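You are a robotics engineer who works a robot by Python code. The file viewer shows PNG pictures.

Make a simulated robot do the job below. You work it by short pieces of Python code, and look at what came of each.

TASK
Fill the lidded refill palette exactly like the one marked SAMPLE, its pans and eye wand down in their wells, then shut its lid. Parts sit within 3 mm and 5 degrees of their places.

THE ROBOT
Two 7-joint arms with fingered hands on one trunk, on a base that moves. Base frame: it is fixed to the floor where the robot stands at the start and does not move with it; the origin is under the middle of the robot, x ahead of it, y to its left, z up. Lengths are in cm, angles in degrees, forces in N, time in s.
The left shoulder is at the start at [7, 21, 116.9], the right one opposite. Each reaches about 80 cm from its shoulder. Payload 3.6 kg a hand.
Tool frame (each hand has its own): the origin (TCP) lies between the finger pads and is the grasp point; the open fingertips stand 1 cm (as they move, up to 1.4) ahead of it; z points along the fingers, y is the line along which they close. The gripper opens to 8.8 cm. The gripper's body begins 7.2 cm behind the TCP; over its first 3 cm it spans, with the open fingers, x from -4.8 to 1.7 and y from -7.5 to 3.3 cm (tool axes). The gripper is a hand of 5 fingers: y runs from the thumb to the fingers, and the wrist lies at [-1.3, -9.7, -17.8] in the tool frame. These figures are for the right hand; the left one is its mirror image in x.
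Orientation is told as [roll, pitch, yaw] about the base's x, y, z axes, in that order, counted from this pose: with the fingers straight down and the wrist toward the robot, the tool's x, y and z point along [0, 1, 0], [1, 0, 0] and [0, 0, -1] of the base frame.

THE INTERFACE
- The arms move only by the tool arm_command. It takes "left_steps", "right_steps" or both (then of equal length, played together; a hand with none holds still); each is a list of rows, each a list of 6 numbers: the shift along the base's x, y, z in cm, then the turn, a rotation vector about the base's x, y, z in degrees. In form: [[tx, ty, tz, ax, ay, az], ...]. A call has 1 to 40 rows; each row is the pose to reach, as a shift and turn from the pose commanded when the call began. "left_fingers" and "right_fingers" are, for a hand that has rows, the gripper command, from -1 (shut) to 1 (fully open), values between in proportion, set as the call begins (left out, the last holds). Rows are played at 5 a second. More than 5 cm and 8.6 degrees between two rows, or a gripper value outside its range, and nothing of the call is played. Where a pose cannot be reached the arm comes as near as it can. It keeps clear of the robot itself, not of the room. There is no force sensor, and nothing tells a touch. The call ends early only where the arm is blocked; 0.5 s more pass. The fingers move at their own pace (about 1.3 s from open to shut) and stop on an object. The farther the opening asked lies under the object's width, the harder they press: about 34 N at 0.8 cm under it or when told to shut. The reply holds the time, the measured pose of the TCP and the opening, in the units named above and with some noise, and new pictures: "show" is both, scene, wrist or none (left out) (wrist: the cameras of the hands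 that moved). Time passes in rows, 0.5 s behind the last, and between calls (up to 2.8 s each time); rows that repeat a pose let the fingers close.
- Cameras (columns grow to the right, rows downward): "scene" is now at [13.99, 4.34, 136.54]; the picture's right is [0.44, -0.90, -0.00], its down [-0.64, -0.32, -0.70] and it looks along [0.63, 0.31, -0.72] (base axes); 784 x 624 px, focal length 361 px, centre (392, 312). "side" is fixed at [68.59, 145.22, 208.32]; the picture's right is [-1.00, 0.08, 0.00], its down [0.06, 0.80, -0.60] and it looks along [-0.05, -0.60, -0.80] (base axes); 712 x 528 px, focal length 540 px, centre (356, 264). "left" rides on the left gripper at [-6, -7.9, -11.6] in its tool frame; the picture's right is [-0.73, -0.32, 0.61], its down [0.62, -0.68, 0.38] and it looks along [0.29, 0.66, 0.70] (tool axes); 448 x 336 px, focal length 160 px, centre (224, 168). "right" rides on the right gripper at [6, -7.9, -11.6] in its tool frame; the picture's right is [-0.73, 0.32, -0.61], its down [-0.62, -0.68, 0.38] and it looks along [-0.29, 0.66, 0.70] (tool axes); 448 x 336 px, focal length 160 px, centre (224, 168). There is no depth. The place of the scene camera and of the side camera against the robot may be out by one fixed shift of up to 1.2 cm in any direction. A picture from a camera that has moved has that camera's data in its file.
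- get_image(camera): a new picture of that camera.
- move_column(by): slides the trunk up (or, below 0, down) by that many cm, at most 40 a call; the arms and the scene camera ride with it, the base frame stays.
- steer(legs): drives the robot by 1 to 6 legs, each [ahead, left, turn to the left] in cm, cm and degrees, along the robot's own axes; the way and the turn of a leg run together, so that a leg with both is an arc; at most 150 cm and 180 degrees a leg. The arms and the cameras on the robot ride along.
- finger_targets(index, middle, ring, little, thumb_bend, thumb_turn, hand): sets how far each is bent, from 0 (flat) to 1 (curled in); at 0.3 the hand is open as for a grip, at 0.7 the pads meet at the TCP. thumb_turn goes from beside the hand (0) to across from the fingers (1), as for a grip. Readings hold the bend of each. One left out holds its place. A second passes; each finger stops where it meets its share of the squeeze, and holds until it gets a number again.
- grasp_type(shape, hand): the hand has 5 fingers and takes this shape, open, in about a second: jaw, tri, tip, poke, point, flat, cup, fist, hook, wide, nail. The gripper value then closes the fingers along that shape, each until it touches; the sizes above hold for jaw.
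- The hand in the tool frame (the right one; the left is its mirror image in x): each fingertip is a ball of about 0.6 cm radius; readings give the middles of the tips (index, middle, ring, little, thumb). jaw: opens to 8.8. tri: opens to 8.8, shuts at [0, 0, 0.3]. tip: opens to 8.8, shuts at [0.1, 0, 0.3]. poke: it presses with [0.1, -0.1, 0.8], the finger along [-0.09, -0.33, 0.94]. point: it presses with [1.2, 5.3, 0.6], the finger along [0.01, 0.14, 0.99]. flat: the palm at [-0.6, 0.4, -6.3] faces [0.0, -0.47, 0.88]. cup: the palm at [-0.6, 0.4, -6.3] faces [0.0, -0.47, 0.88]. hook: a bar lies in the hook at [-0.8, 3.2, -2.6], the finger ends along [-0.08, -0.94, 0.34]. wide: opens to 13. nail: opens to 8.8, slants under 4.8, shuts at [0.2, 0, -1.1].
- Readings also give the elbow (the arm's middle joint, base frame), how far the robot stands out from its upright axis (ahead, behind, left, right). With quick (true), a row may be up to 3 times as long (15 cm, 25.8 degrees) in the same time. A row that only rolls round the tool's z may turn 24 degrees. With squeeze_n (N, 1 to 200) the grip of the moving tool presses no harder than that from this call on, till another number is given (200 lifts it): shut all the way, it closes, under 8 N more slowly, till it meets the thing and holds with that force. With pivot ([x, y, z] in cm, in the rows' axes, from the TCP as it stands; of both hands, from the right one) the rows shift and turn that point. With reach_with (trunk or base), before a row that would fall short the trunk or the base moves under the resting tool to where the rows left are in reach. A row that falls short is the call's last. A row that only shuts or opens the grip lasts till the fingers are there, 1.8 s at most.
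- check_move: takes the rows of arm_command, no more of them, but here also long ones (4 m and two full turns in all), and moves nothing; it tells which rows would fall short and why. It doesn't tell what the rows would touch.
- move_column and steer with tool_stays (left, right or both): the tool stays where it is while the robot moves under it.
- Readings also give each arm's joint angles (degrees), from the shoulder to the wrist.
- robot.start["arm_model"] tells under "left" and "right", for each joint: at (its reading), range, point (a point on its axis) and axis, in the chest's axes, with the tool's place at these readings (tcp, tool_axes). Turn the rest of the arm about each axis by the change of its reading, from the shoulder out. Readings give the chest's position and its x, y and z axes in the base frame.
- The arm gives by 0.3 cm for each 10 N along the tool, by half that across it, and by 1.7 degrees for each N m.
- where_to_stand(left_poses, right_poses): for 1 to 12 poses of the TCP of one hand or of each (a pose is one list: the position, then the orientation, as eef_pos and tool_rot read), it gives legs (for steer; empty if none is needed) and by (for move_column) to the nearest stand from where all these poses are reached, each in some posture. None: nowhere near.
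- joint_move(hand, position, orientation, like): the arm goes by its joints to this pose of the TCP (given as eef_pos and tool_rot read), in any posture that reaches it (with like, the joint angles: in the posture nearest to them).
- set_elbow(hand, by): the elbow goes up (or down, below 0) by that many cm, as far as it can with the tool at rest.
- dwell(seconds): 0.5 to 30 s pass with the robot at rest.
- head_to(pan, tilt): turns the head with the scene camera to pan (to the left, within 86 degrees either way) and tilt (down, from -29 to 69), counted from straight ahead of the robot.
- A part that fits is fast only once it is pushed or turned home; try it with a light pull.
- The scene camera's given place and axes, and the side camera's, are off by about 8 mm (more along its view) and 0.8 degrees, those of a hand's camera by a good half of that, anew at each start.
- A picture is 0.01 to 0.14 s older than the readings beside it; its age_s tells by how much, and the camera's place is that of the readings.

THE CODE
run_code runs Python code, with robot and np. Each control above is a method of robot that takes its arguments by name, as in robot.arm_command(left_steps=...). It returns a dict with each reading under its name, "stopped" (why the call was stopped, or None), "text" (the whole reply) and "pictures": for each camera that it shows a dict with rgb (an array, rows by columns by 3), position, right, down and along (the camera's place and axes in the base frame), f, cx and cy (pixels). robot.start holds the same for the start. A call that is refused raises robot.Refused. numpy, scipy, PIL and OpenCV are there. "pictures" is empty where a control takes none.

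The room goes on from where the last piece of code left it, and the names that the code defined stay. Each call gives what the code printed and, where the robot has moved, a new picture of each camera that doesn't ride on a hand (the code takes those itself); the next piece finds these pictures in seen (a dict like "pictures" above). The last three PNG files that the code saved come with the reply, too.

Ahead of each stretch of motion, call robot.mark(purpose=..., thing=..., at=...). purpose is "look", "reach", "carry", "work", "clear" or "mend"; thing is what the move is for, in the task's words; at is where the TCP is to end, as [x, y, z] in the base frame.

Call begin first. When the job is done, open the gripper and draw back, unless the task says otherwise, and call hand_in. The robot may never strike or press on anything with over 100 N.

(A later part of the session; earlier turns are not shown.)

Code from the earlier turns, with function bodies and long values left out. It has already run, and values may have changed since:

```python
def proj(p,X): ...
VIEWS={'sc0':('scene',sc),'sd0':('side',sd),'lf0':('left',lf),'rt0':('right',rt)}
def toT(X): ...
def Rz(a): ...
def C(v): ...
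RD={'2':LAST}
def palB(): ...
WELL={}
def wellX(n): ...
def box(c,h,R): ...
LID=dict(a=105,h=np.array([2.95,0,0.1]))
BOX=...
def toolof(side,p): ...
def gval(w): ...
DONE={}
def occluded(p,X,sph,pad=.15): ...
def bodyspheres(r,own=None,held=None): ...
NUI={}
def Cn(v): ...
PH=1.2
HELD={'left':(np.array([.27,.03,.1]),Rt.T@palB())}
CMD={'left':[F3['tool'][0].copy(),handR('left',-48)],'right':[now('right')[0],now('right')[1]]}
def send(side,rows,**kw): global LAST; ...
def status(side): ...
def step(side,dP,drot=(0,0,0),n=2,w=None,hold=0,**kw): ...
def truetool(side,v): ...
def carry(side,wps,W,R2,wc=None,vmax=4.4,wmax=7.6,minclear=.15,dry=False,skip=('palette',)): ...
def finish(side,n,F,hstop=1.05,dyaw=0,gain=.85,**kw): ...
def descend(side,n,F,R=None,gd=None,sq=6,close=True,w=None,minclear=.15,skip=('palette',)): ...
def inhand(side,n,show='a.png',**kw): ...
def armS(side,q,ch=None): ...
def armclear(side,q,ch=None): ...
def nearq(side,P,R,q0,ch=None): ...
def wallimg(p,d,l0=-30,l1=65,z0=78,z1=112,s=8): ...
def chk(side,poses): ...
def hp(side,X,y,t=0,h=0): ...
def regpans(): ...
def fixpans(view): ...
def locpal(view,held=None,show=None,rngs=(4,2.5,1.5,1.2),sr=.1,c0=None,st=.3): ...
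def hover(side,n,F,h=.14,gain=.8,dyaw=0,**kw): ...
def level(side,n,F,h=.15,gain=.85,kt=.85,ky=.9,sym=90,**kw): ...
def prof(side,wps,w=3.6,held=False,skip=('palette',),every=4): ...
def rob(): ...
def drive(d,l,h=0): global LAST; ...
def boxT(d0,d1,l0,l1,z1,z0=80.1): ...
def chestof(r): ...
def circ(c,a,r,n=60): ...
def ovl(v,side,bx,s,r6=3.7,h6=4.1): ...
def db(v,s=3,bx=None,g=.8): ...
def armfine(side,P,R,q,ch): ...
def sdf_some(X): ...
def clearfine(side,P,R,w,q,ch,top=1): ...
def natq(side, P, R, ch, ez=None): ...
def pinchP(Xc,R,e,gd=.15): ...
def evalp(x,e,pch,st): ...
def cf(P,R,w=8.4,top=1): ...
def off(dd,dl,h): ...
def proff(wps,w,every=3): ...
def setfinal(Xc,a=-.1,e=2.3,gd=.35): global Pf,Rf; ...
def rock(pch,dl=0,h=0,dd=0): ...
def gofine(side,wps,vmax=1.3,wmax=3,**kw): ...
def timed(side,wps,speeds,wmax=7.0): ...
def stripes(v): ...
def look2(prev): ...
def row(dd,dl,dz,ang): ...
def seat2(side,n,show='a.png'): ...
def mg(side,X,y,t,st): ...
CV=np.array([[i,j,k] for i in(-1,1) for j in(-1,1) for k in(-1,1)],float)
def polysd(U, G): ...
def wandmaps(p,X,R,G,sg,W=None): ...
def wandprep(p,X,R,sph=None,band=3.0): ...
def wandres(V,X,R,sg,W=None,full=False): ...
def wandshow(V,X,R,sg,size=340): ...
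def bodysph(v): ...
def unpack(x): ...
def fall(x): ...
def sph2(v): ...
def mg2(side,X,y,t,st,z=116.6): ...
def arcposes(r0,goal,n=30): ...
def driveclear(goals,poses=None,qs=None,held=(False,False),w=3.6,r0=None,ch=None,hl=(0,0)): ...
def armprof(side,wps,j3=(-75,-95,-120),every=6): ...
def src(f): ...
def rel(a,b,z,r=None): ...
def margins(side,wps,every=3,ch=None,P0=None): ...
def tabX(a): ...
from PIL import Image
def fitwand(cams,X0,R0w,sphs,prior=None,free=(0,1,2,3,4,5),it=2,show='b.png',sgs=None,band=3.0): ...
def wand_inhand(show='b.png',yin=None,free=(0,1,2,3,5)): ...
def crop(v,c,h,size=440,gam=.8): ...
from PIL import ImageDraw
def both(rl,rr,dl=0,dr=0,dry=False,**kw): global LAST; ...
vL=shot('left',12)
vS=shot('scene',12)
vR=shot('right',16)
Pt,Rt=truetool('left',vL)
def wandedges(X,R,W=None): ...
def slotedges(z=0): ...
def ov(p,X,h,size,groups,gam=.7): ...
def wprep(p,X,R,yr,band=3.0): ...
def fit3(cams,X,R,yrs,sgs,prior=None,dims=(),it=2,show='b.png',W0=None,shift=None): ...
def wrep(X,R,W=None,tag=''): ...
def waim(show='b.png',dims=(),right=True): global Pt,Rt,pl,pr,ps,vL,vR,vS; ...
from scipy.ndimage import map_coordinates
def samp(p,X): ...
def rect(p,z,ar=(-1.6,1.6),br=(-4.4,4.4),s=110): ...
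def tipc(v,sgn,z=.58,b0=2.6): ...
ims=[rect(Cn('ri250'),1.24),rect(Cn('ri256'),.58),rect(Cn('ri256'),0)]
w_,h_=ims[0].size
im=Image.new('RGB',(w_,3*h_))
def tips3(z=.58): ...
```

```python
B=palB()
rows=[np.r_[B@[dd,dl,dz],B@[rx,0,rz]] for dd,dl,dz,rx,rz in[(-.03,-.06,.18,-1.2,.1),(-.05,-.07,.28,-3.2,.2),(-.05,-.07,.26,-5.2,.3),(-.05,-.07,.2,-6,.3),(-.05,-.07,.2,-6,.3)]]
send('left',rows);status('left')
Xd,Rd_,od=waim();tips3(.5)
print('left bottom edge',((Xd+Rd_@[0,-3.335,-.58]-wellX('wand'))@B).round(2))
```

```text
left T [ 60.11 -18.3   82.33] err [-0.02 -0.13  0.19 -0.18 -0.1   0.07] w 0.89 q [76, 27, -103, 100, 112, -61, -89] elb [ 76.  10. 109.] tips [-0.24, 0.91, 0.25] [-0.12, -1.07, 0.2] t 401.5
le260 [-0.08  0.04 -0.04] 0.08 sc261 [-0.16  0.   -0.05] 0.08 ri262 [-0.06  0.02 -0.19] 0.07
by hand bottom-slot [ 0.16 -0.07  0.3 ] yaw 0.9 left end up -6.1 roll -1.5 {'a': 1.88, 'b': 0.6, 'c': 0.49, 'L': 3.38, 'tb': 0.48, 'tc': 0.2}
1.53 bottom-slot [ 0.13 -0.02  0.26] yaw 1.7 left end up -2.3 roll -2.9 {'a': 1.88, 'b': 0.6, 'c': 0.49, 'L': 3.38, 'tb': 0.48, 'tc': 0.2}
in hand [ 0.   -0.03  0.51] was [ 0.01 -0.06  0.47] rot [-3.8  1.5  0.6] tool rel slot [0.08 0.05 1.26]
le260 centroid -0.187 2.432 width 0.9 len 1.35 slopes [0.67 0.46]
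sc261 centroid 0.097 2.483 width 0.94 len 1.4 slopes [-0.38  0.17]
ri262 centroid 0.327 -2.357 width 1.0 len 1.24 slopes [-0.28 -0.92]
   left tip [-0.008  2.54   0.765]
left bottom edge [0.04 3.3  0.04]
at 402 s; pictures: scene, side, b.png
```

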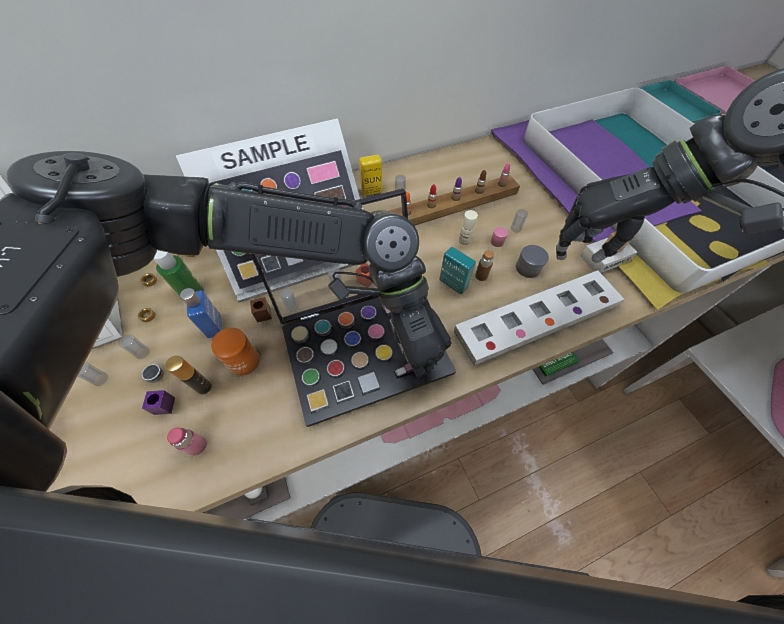

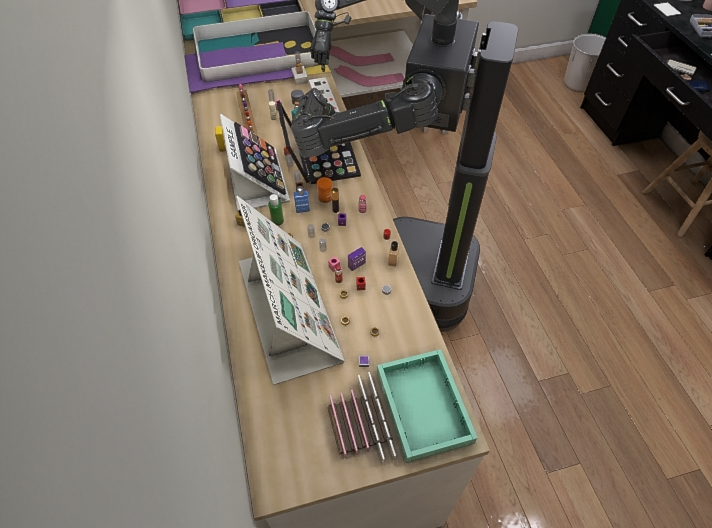

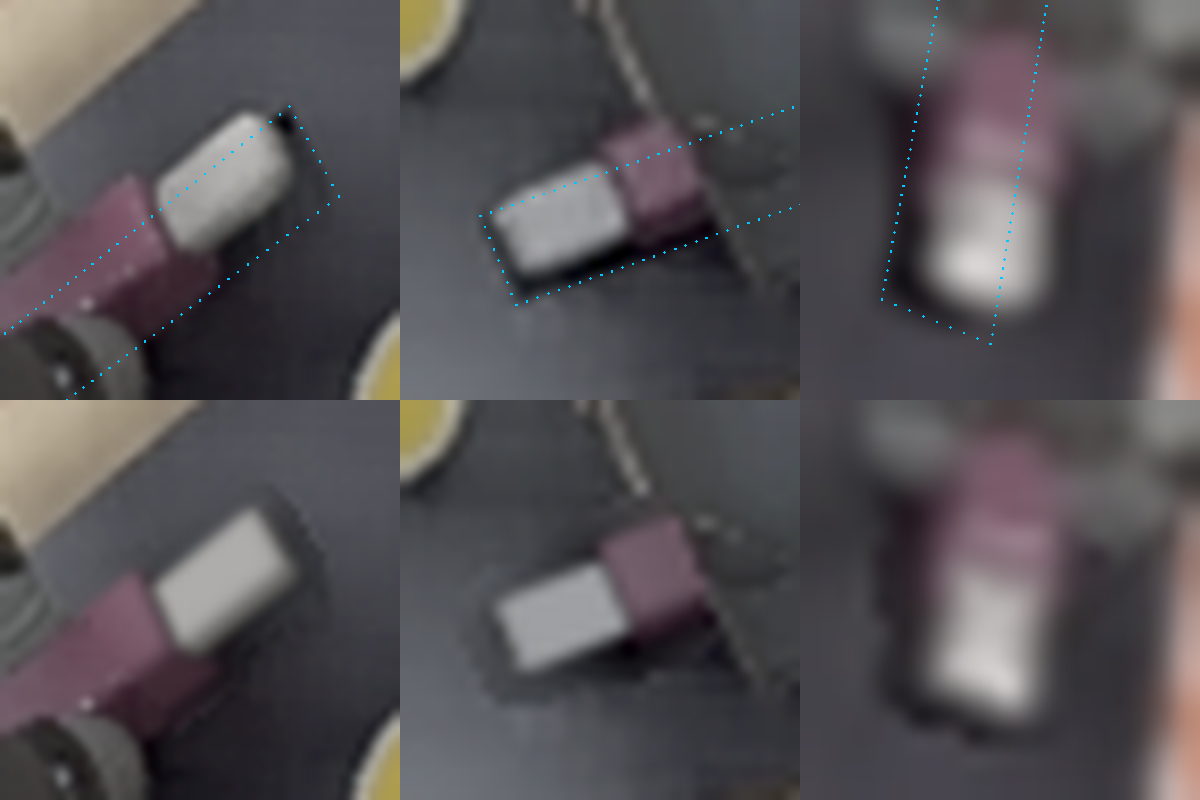

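```python
def rawc(v):
    g=VIEWS[v][1]['rgb'][170:204,232:270,1].astype(float);hi=np.percentile(g,93);lo=np.percentile(g,25);w=np.clip((np.clip((g-lo)/(hi-lo),0,1)-.35)/.4,0,1);yy,xx=np.mgrid[170:204,232:270]
    return np.array([(w*xx).sum(),(w*yy).sum()])/w.sum(),w.sum()
vv=['le248','le251','le254','le257','le260']
for v in vv: print(v,*[np.round(a,2) for a in rawc(v)])
im=Image.new('RGB',(1500,500))
for i,v in enumerate(['le248','le257','le260']):
    t=crop(v,(238,194),27,500,.6);dr=ImageDraw.Draw(t)
    for k in range(0,500,37):
        for j in range(0,500,37): dr.ellipse([k-1,j-1,k+1,j+1],fill=(0,255,0))
    im.paste(t,(500*i,0))
im.save('a.png')
p_=C('le260');Pt0,Rt0=toolof('left',VIEWS['le260'][1]);X_=Pt0+Rt0@[-2.6,-.06,.35]
print('px per 0.1 in tool x,y,z',[(proj(p_,X_+Rt0[:,k]*.1)-proj(p_,X_)).round(2) for k in range(3)])
ims=[rect(Cn('le260'),0),rect(Cn('sc261'),0),rect(Cn('ri262'),0)]
w_,h_=ims[0].size;im=Image.new('RGB',(w_,3*h_))
for i,m in enumerate(ims): im.paste(m,(0,i*h_))
im.save('c.png')
```

```text
le248 [245.33 181.75] 199.53
le251 [247.83 183.89] 156.3
le254 [247.76 183.9 ] 156.52
le257 [247.73 183.97] 156.39
le260 [248.15 184.12] 159.9
px per 0.1 in tool x,y,z [array([-0.84,  0.64]), array([-0.45, -0.81]), array([0.54, 0.34])]
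at 402 s; pictures: a.png, c.png
```

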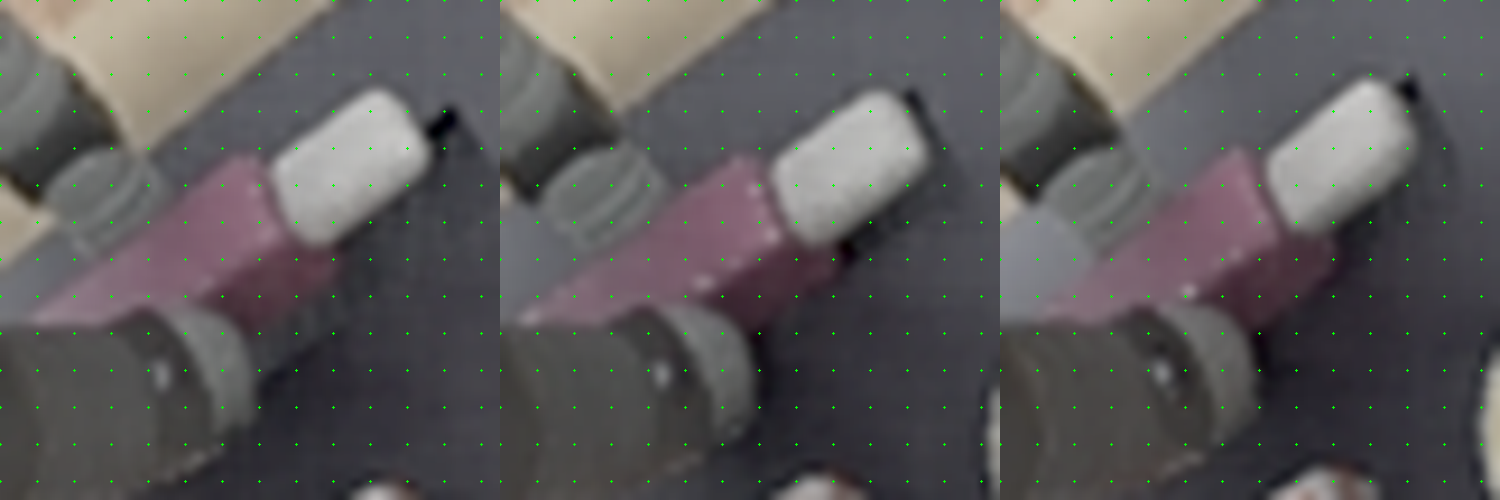

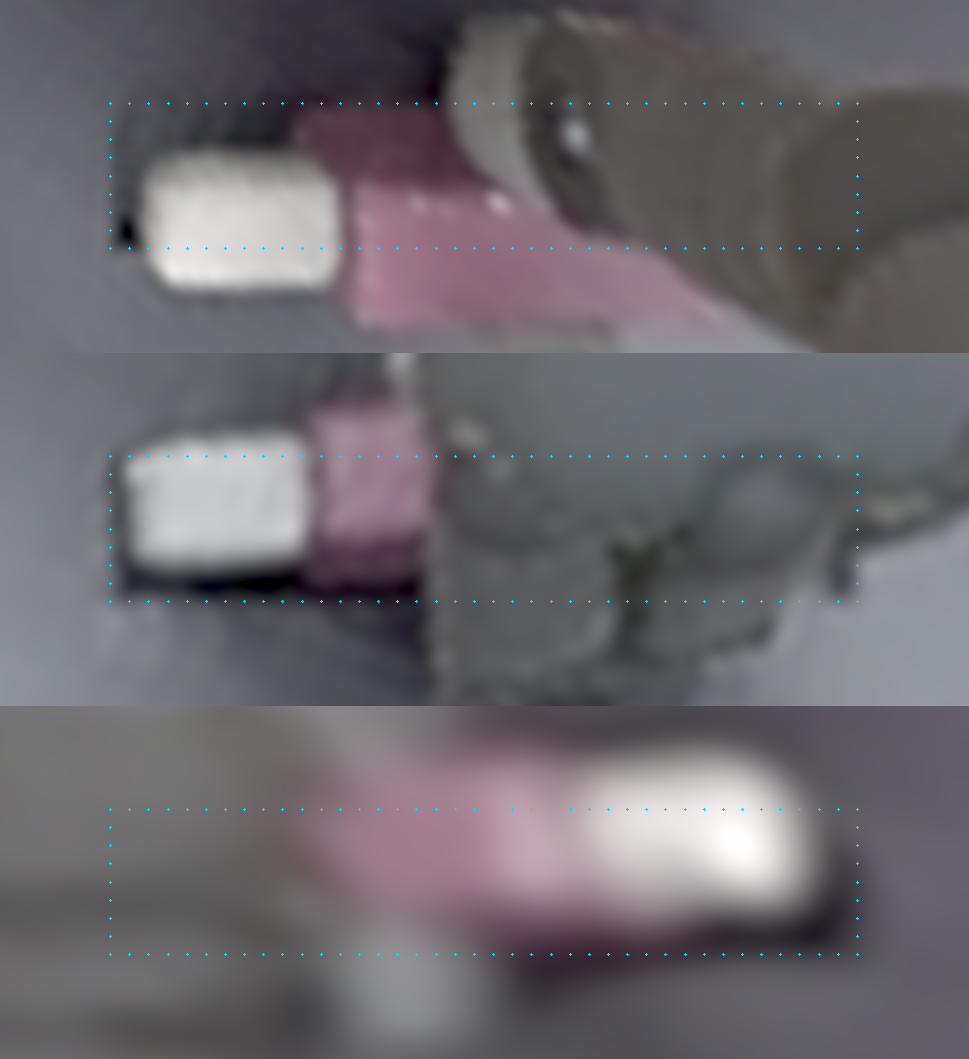

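```python
HELD['left']=(Rt.T@(Xd-Pt),Rt.T@Rd_)
rows=[np.r_[B@[dd,dl,dz],B@[0,0,rz]] for dd,dl,dz,rz in[(-.09,0,0,-.7),(-.14,0,-.04,-1.3),(-.14,0,-.14,-1.3),(-.14,0,-.14,-1.3)]]
send('left',rows);status('left')
Xd,Rd_,od=waim();tips3(.6)
print('left bottom edge',((Xd+Rd_@[0,-3.335,-.58]-wellX('wand'))@B).round(2),'right',((Xd+Rd_@[0,3.335,-.58]-wellX('wand'))@B).round(2))
def hcrops(vv):
    im=Image.new('RGB',(500*len(vv),500))
    for i,v in enumerate(vv):
        t=crop(v,(238,194),27,500,.6);dr=ImageDraw.Draw(t)
        for k in range(0,500,37):
            for j in range(0,500,37): dr.ellipse([k-1,j-1,k+1,j+1],fill=(0,255,0))
        im.paste(t,(500*i,0))
    im.save('a.png')
hcrops(['le257','le260',vL])
```

```text
left T [ 59.91 -18.36  82.29] err [-0.09 -0.2   0.29 -0.21 -0.08  0.27] w 0.89 q [76, 26, -102, 100, 112, -62, -90] elb [ 75.  10. 109.] tips [-0.24, 0.91, 0.25] [-0.12, -1.07, 0.2] t 402.4
le263 [-0.08  0.02 -0.12] 0.07 sc264 [-0.15 -0.   -0.07] 0.07 ri265 [-0.08 -0.22  0.11] 0.07
by hand bottom-slot [-0.06 -0.16  0.13] yaw 0.6 left end up -2.4 roll -2.9 {'a': 1.88, 'b': 0.6, 'c': 0.49, 'L': 3.38, 'tb': 0.48, 'tc': 0.2}
1.7 bottom-slot [-0.04 -0.14  0.13] yaw 0.9 left end up -4.4 roll -1.8 {'a': 1.88, 'b': 0.6, 'c': 0.49, 'L': 3.38, 'tb': 0.48, 'tc': 0.2}
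in hand [-0.03 -0.06  0.5 ] was [ 0.   -0.03  0.51] rot [ 2.  -1.1  0.4] tool rel slot [-0.11 -0.08  1.13]
le263 centroid -0.092 2.481 width 0.89 len 1.38 slopes [0.68 0.44]
sc264 centroid -0.146 2.429 width 0.96 len 1.38 slopes [-0.37  0.17]
ri265 centroid 0.028 -2.541 width 1.12 len 1.92 slopes [-0.27 -0.91]
   left tip [-0.13   2.436  0.541]
left bottom edge [-0.09  3.18 -0.21] right [ 0.02 -3.47  0.3 ]
at 402 s; pictures: scene, side, b.png, a.png
```

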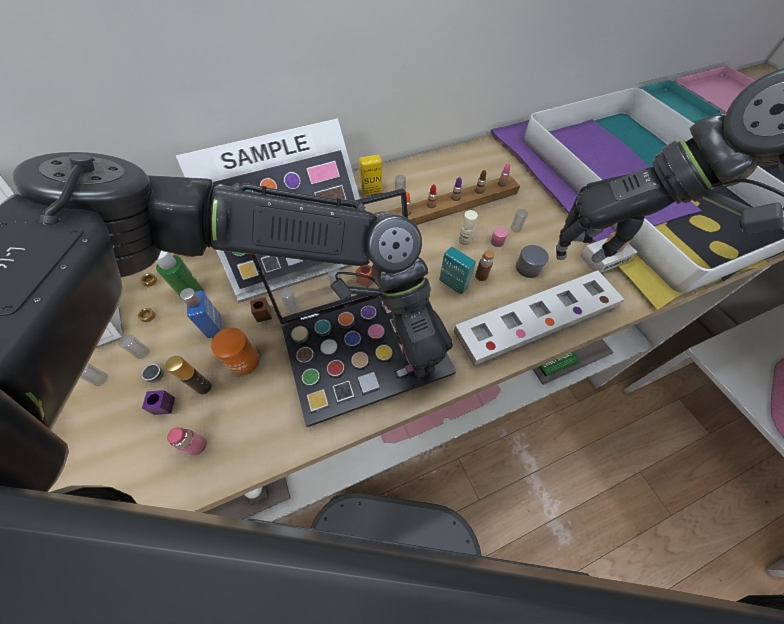

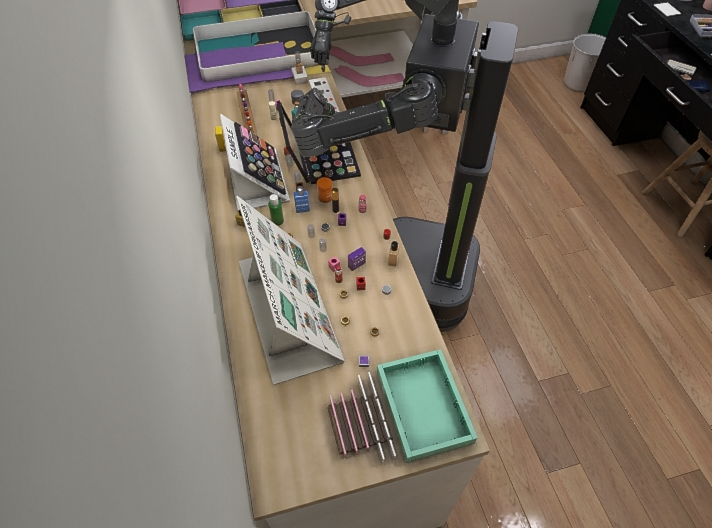

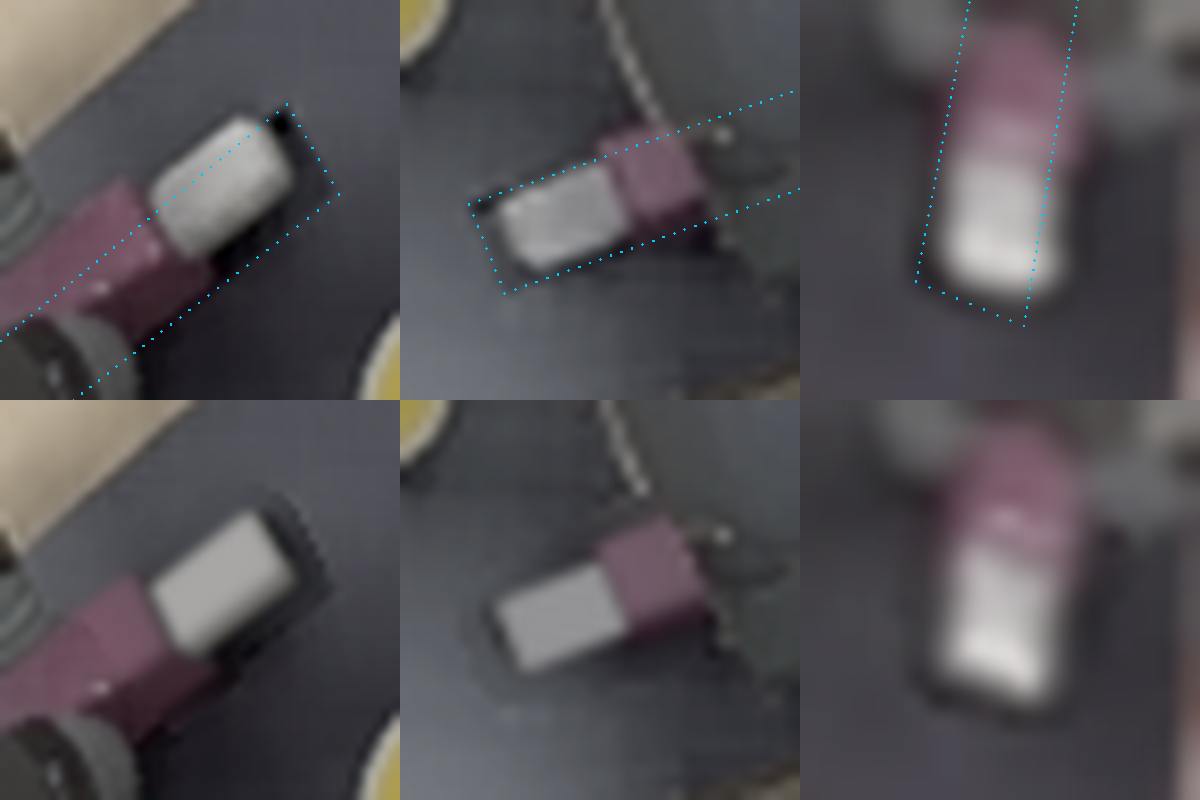

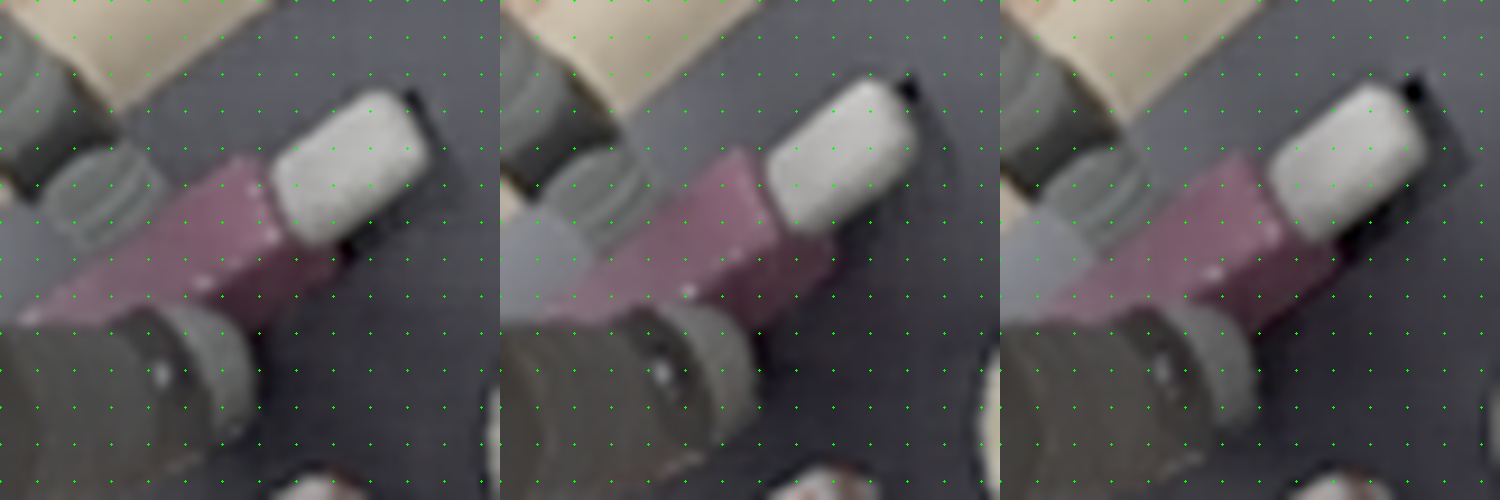

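```python
HELD['left']=(Rt.T@(Xd-Pt),Rt.T@Rd_)
rows=[np.r_[B@[dd,dl,dz],B@[0,0,rz]] for dd,dl,dz,rz in[(0,.13,0,-.2),(0,.23,-.03,-.4),(0,.23,-.05,-.4)]]
send('left',rows);status('left')
Xd,Rd_,od=waim();tips3(.6)
print('left bottom edge',((Xd+Rd_@[0,-3.335,-.58]-wellX('wand'))@B).round(2),'right',((Xd+Rd_@[0,3.335,-.58]-wellX('wand'))@B).round(2))
hcrops(['le257','le263',vL])
```

```text
left T [ 59.97 -18.25  82.18] err [-0.03 -0.31  0.23 -0.16 -0.04  0.16] w 0.89 q [76, 27, -102, 100, 112, -62, -90] elb [ 75.  10. 109.] tips [-0.24, 0.91, 0.25] [-0.12, -1.07, 0.2] t 403.2
le266 [-0.07  0.04 -0.06] 0.07 sc267 [-0.18  0.   -0.03] 0.07 ri268 [-0.08 -0.19  0.07] 0.07
by hand bottom-slot [0.   0.07 0.11] yaw 0.4 left end up -4.3 roll -1.7 {'a': 1.88, 'b': 0.6, 'c': 0.49, 'L': 3.38, 'tb': 0.48, 'tc': 0.2}
1.65 bottom-slot [0.01 0.06 0.1 ] yaw 0.4 left end up -3.8 roll -1.5 {'a': 1.88, 'b': 0.6, 'c': 0.49, 'L': 3.38, 'tb': 0.48, 'tc': 0.2}
in hand [-0.02 -0.07  0.51] was [-0.03 -0.06  0.5 ] rot [-0.6 -0.2 -0. ] tool rel slot [-0.07  0.13  1.1 ]
le266 centroid -0.01 2.693 width 0.89 len 1.42 slopes [0.68 0.44]
sc267 centroid -0.046 2.625 width 0.92 len 1.47 slopes [-0.38  0.17]
ri268 centroid 0.071 -2.382 width 1.04 len 1.8 slopes [-0.27 -0.92]
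   left tip [-0.038  2.645  0.556]
left bottom edge [-0.01  3.38 -0.21] right [ 0.04 -3.27  0.23]
at 403 s; pictures: scene, side, b.png, a.png
```

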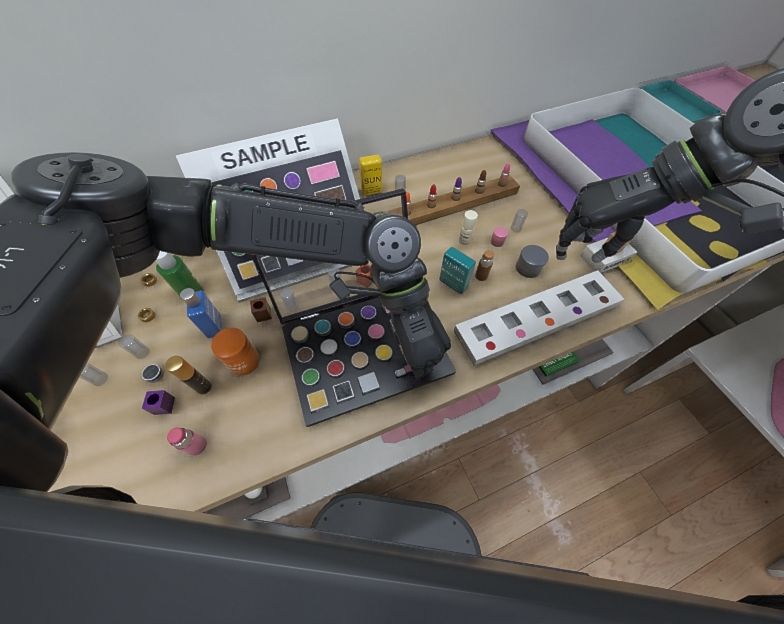

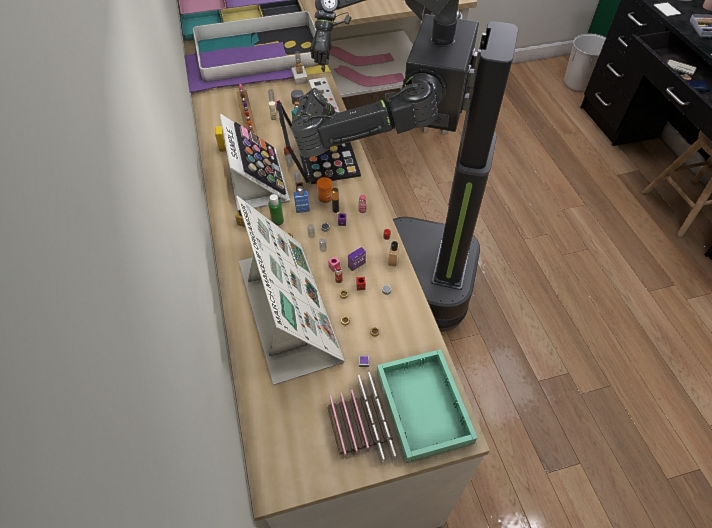

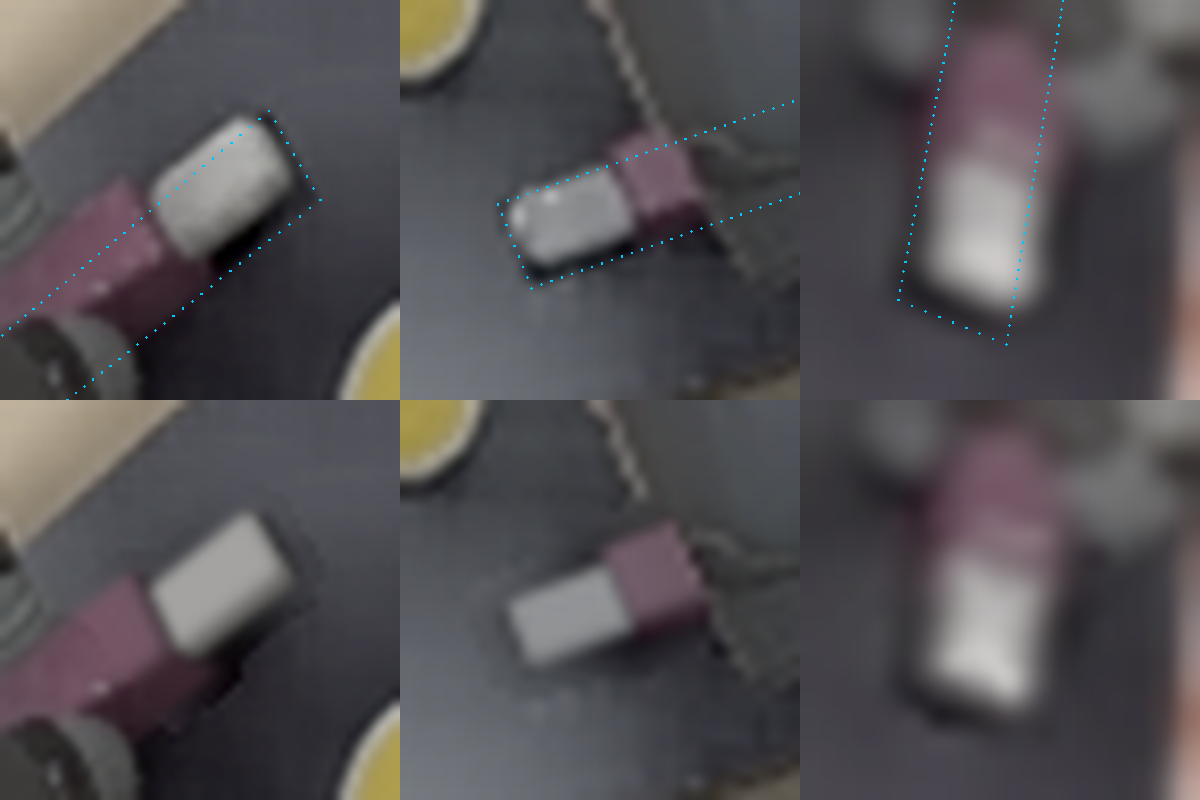

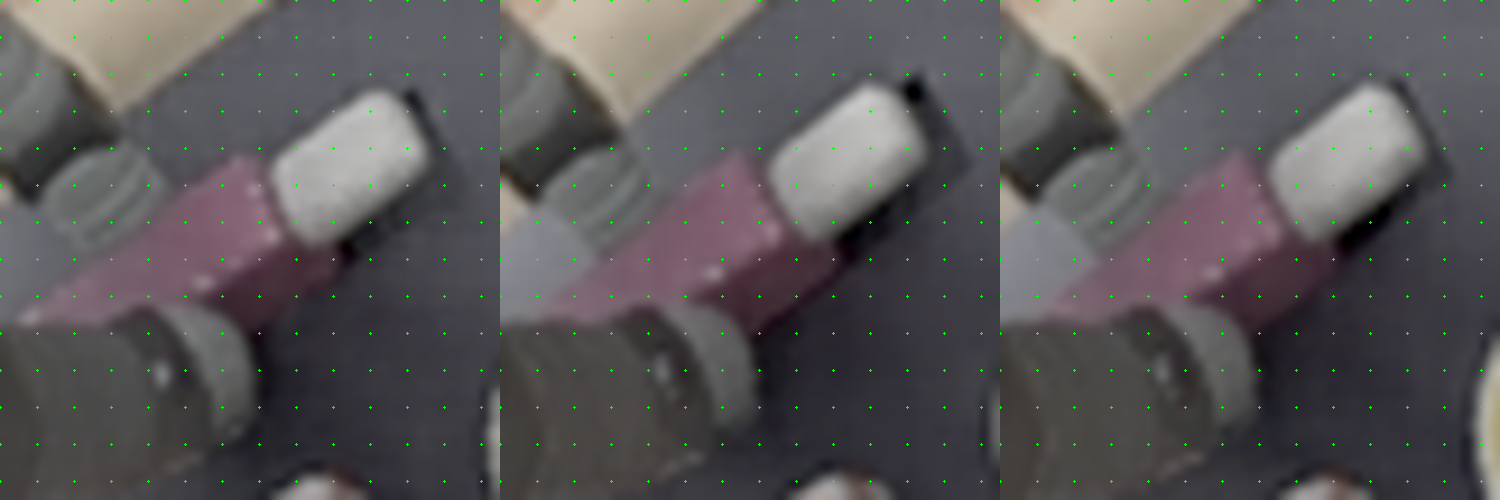

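```python
robot.mark(purpose='clear',thing='eye wand',at=CMD['left'][0].round(1).tolist())
send('left',[[0]*6]*2,left_fingers=gval(1.8));status('left')
Pt,Rt=truetool('left',vL);Rflat=B@Rz(180);HELD['left']=(Rt.T@(wellX('wand')+[0,0,.2]-Pt),Rt.T@Rflat)
Xd,Rd_,od=waim();tips3(.3)
print('left bottom edge',((Xd+Rd_@[0,-3.335,-.58]-wellX('wand'))@B).round(2),'right',((Xd+Rd_@[0,3.335,-.58]-wellX('wand'))@B).round(2))
hcrops(['le257','le266',vL])
```

```text
left T [ 59.96 -18.26  82.18] err [-0.04 -0.33  0.23 -0.14 -0.04  0.16] w 1.84 q [76, 27, -102, 100, 112, -62, -90] elb [ 75.  10. 109.] tips [-0.07, 1.41, 0.37] [-0.12, -1.49, 0.18] t 404.7
le269 [-0.06  0.04 -0.05] 0.08 sc270 [-0.16 -0.   -0.06] 0.08 ri271 [-0.07 -0.23  0.12] 0.07
by hand bottom-slot [-0.01 -0.02 -0.29] yaw 0.0 left end up 0.0 roll 0.0 {'a': 1.88, 'b': 0.6, 'c': 0.49, 'L': 3.38, 'tb': 0.48, 'tc': 0.2}
1.95 bottom-slot [-0.06  0.05 -0.24] yaw 0.7 left end up 0.5 roll 0.9 {'a': 1.88, 'b': 0.6, 'c': 0.49, 'L': 3.38, 'tb': 0.48, 'tc': 0.2}
in hand [-0.02 -0.02  0.85] was [ 0.03 -0.07  0.91] rot [-0.5 -0.9  0.7] tool rel slot [-0.07  0.11  1.1 ]
le269 centroid -0.181 2.562 width 0.91 len 1.26 slopes [0.68 0.43]
sc270 centroid -0.059 2.623 width 0.91 len 1.3 slopes [-0.37  0.17]
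ri271 centroid 0.008 -2.562 width 0.94 len 2.08 slopes [-0.26 -0.9 ]
   left tip [-0.1    2.63   0.422]
left bottom edge [-0.11  3.38 -0.3 ] right [-0.02 -3.29 -0.36]
at 405 s; pictures: scene, side, b.png, a.png
```

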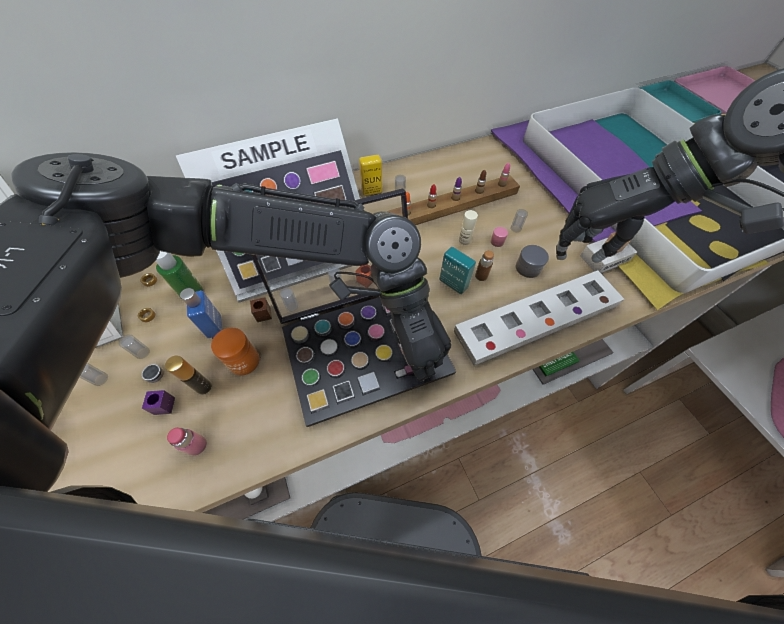

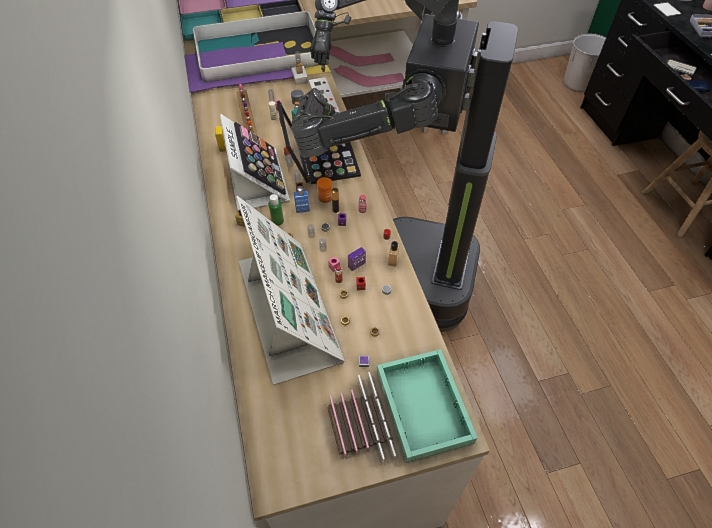

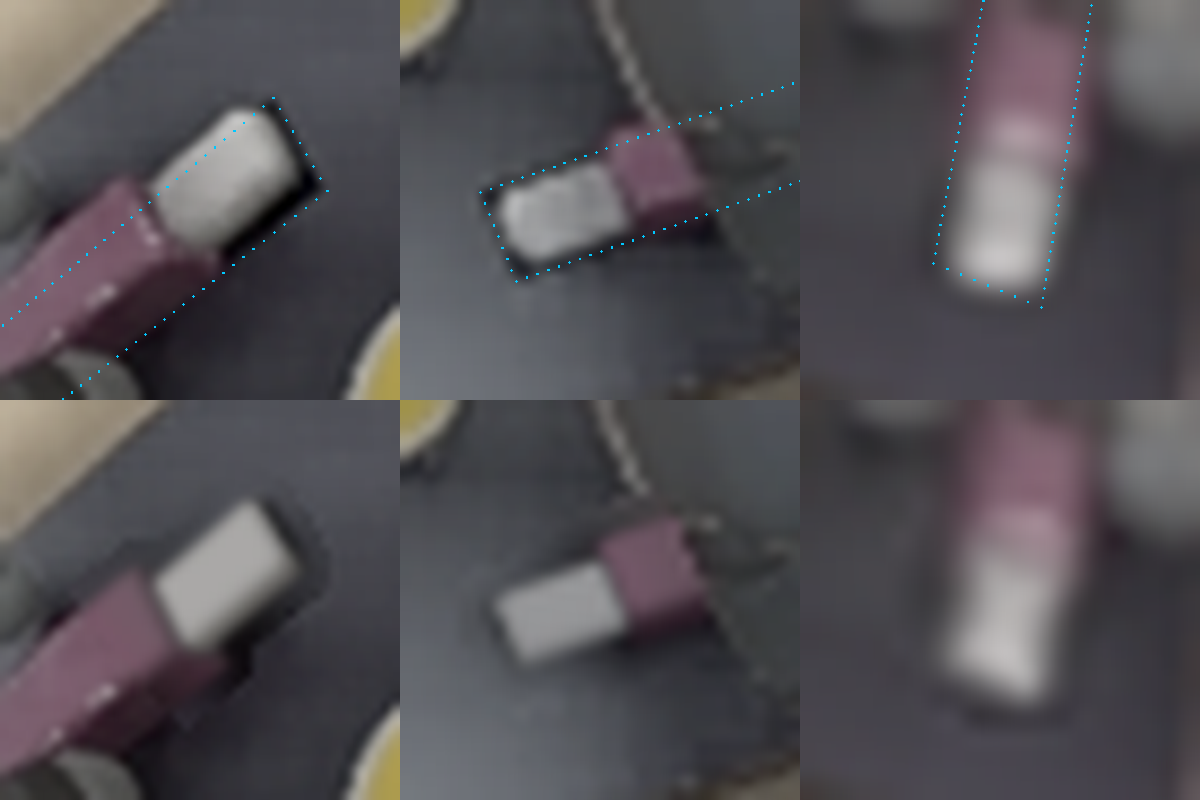

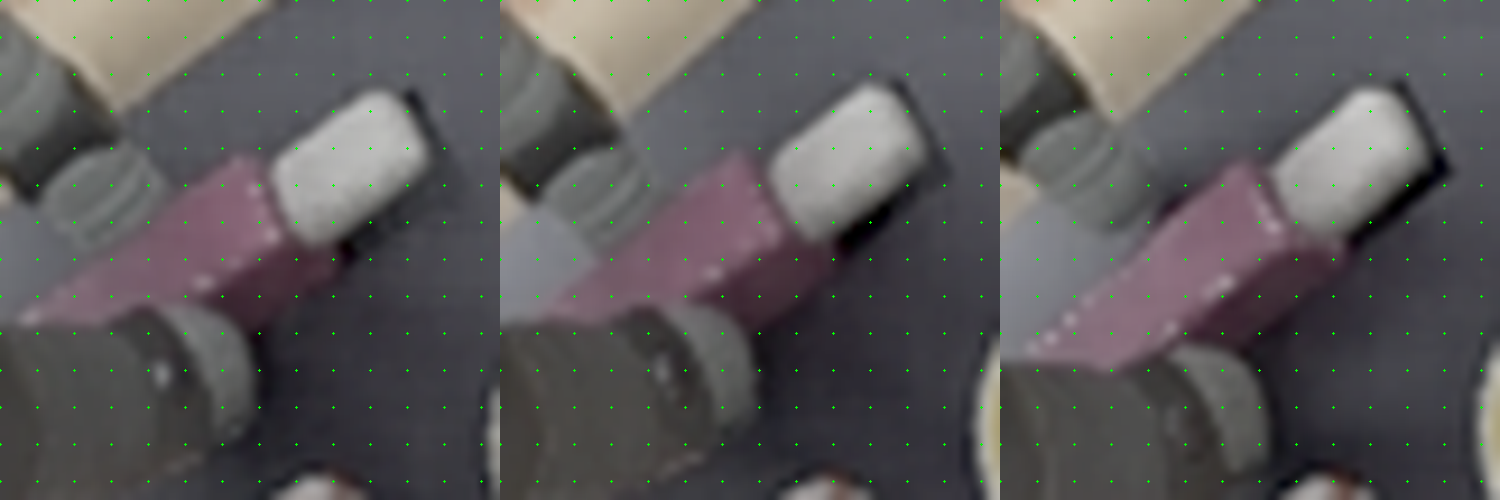

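```python
DONE['wand']=Xd;BOX['w_wand']=box(wellX('wand')+[0,0,.25],[.6,3.35,.6],B)
print(LID)
def boxedges(k):
    c,h,R=BOX[k];V=c+(CV*h)@R.T;return[(V[i],V[j]) for i in range(8) for j in range(i) if np.abs(CV[i]-CV[j]).sum()==2]
Xt=tabX(105);cand=[]
for v,(cam,p_) in VIEWS.items():
    if v not in RD: continue
    p_=C(v);dz=(Xt-p_['position'])@p_['along']
    if dz<4: continue
    u_=proj(p_,Xt)
    if not((u_>15).all() and (u_<np.array(p_['rgb'].shape[1::-1])-15).all()): continue
    try: oc_=occluded(p_,Xt[None],bodyspheres(RD[v],cam)[:-1],0)[0]
    except Exception as ex: oc_=False
    if not oc_: cand.append((round(p_['f']/dz,1),v,toT(p_['position']-Xt).round(0).tolist()))
cand.sort(reverse=True);print(cand[:40])
```

```text
{'a': 105, 'h': array([2.95, 0.  , 0.1 ])}
[(np.float64(13.4), 'le83', [-19.0, 6.0, -5.0]), (np.float64(13.4), 'le81', [-19.0, 6.0, -5.0]), (np.float64(13.3), 'le79', [-19.0, 6.0, -4.0]), (np.float64(12.7), 'le22', [-20.0, 1.0, -5.0]), (np.float64(12.0), 'le39', [-18.0, 12.0, -5.0]), (np.float64(12.0), 'le37', [-18.0, 12.0, -5.0]), (np.float64(12.0), 'le35', [-19.0, 12.0, -5.0]), (np.float64(11.6), 'le33', [-18.0, 12.0, -4.0]), (np.float64(11.6), 'le31', [-18.0, 12.0, -4.0]), (np.float64(11.6), 'le29', [-18.0, 12.0, -4.0]), (np.float64(10.7), 'le17', [-22.0, 12.0, -4.0]), (np.float64(10.7), 'le15', [-22.0, 12.0, -4.0]), (np.float64(10.5), 'le13', [-22.0, 12.0, -3.0]), (np.float64(10.4), 'le9', [-22.0, 12.0, -3.0]), (np.float64(10.4), 'le11', [-22.0, 12.0, -3.0]), (np.float64(8.8), 'sc162', [-21.0, -3.0, 35.0]), (np.float64(8.6), 'rt2', [-6.0, -4.0, 22.0]), (np.float64(7.5), 'sc99', [-36.0, 5.0, 35.0]), (np.float64(7.5), 'sc92', [-36.0, 5.0, 35.0]), (np.float64(7.5), 'sc90', [-36.0, 5.0, 35.0]), (np.float64(7.5), 'sc85', [-36.0, 5.0, 35.0]),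 (np.float64(7.5), 'sc82', [-36.0, 5.0, 35.0]), (np.float64(7.5), 'sc80', [-36.0, 5.0, 35.0]), (np.float64(7.5), 'sc8', [-36.0, 5.0, 35.0]), (np.float64(7.5), 'sc75', [-36.0, 5.0, 35.0]), (np.float64(7.5), 'sc73', [-36.0, 5.0, 35.0]), (np.float64(7.5), 'sc67', [-36.0, 5.0, 35.0]), (np.float64(7.5), 'sc65', [-36.0, 5.0, 35.0]), (np.float64(7.5), 'sc63', [-36.0, 5.0, 35.0]), (np.float64(7.5), 'sc61', [-36.0, 5.0, 35.0]), (np.float64(7.5), 'sc5', [-36.0, 5.0, 35.0]), (np.float64(7.5), 'sc47', [-36.0, 5.0, 35.0]), (np.float64(7.5), 'sc45', [-36.0, 5.0, 35.0]), (np.float64(7.5), 'sc43', [-36.0, 5.0, 35.0]), (np.float64(7.5), 'sc38', [-36.0, 5.0, 35.0]), (np.float64(7.5), 'sc36', [-36.0, 5.0, 35.0]), (np.float64(7.5), 'sc34', [-36.0, 5.0, 35.0]), (np.float64(7.5), 'sc32', [-36.0, 5.0, 35.0]), (np.float64(7.5), 'sc30', [-36.0, 5.0, 35.0]), (np.float64(7.5), 'sc23', [-36.0, 5.0, 35.0])]
at 405 s; pictures: none, as the robot has not moved
```

```python
vv=['le83','le39','sc162','rt2','sc99','sc249' if 0 else 'sc241']
im=Image.new('RGB',(1800,1200))
for i,v in enumerate(vv):
    p_=Cn(v);h=int(4.5*p_['f']/((Xt-p_['position'])@p_['along']))
    im.paste(ov(p_,Xt,h,600,[(boxedges('lidtab'),(0,255,0))],gam=.55)[0],(600*(i%3),600*(i//3)))
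im.save('a.png')
```

```text
at 405 s; pictures: a.png
```

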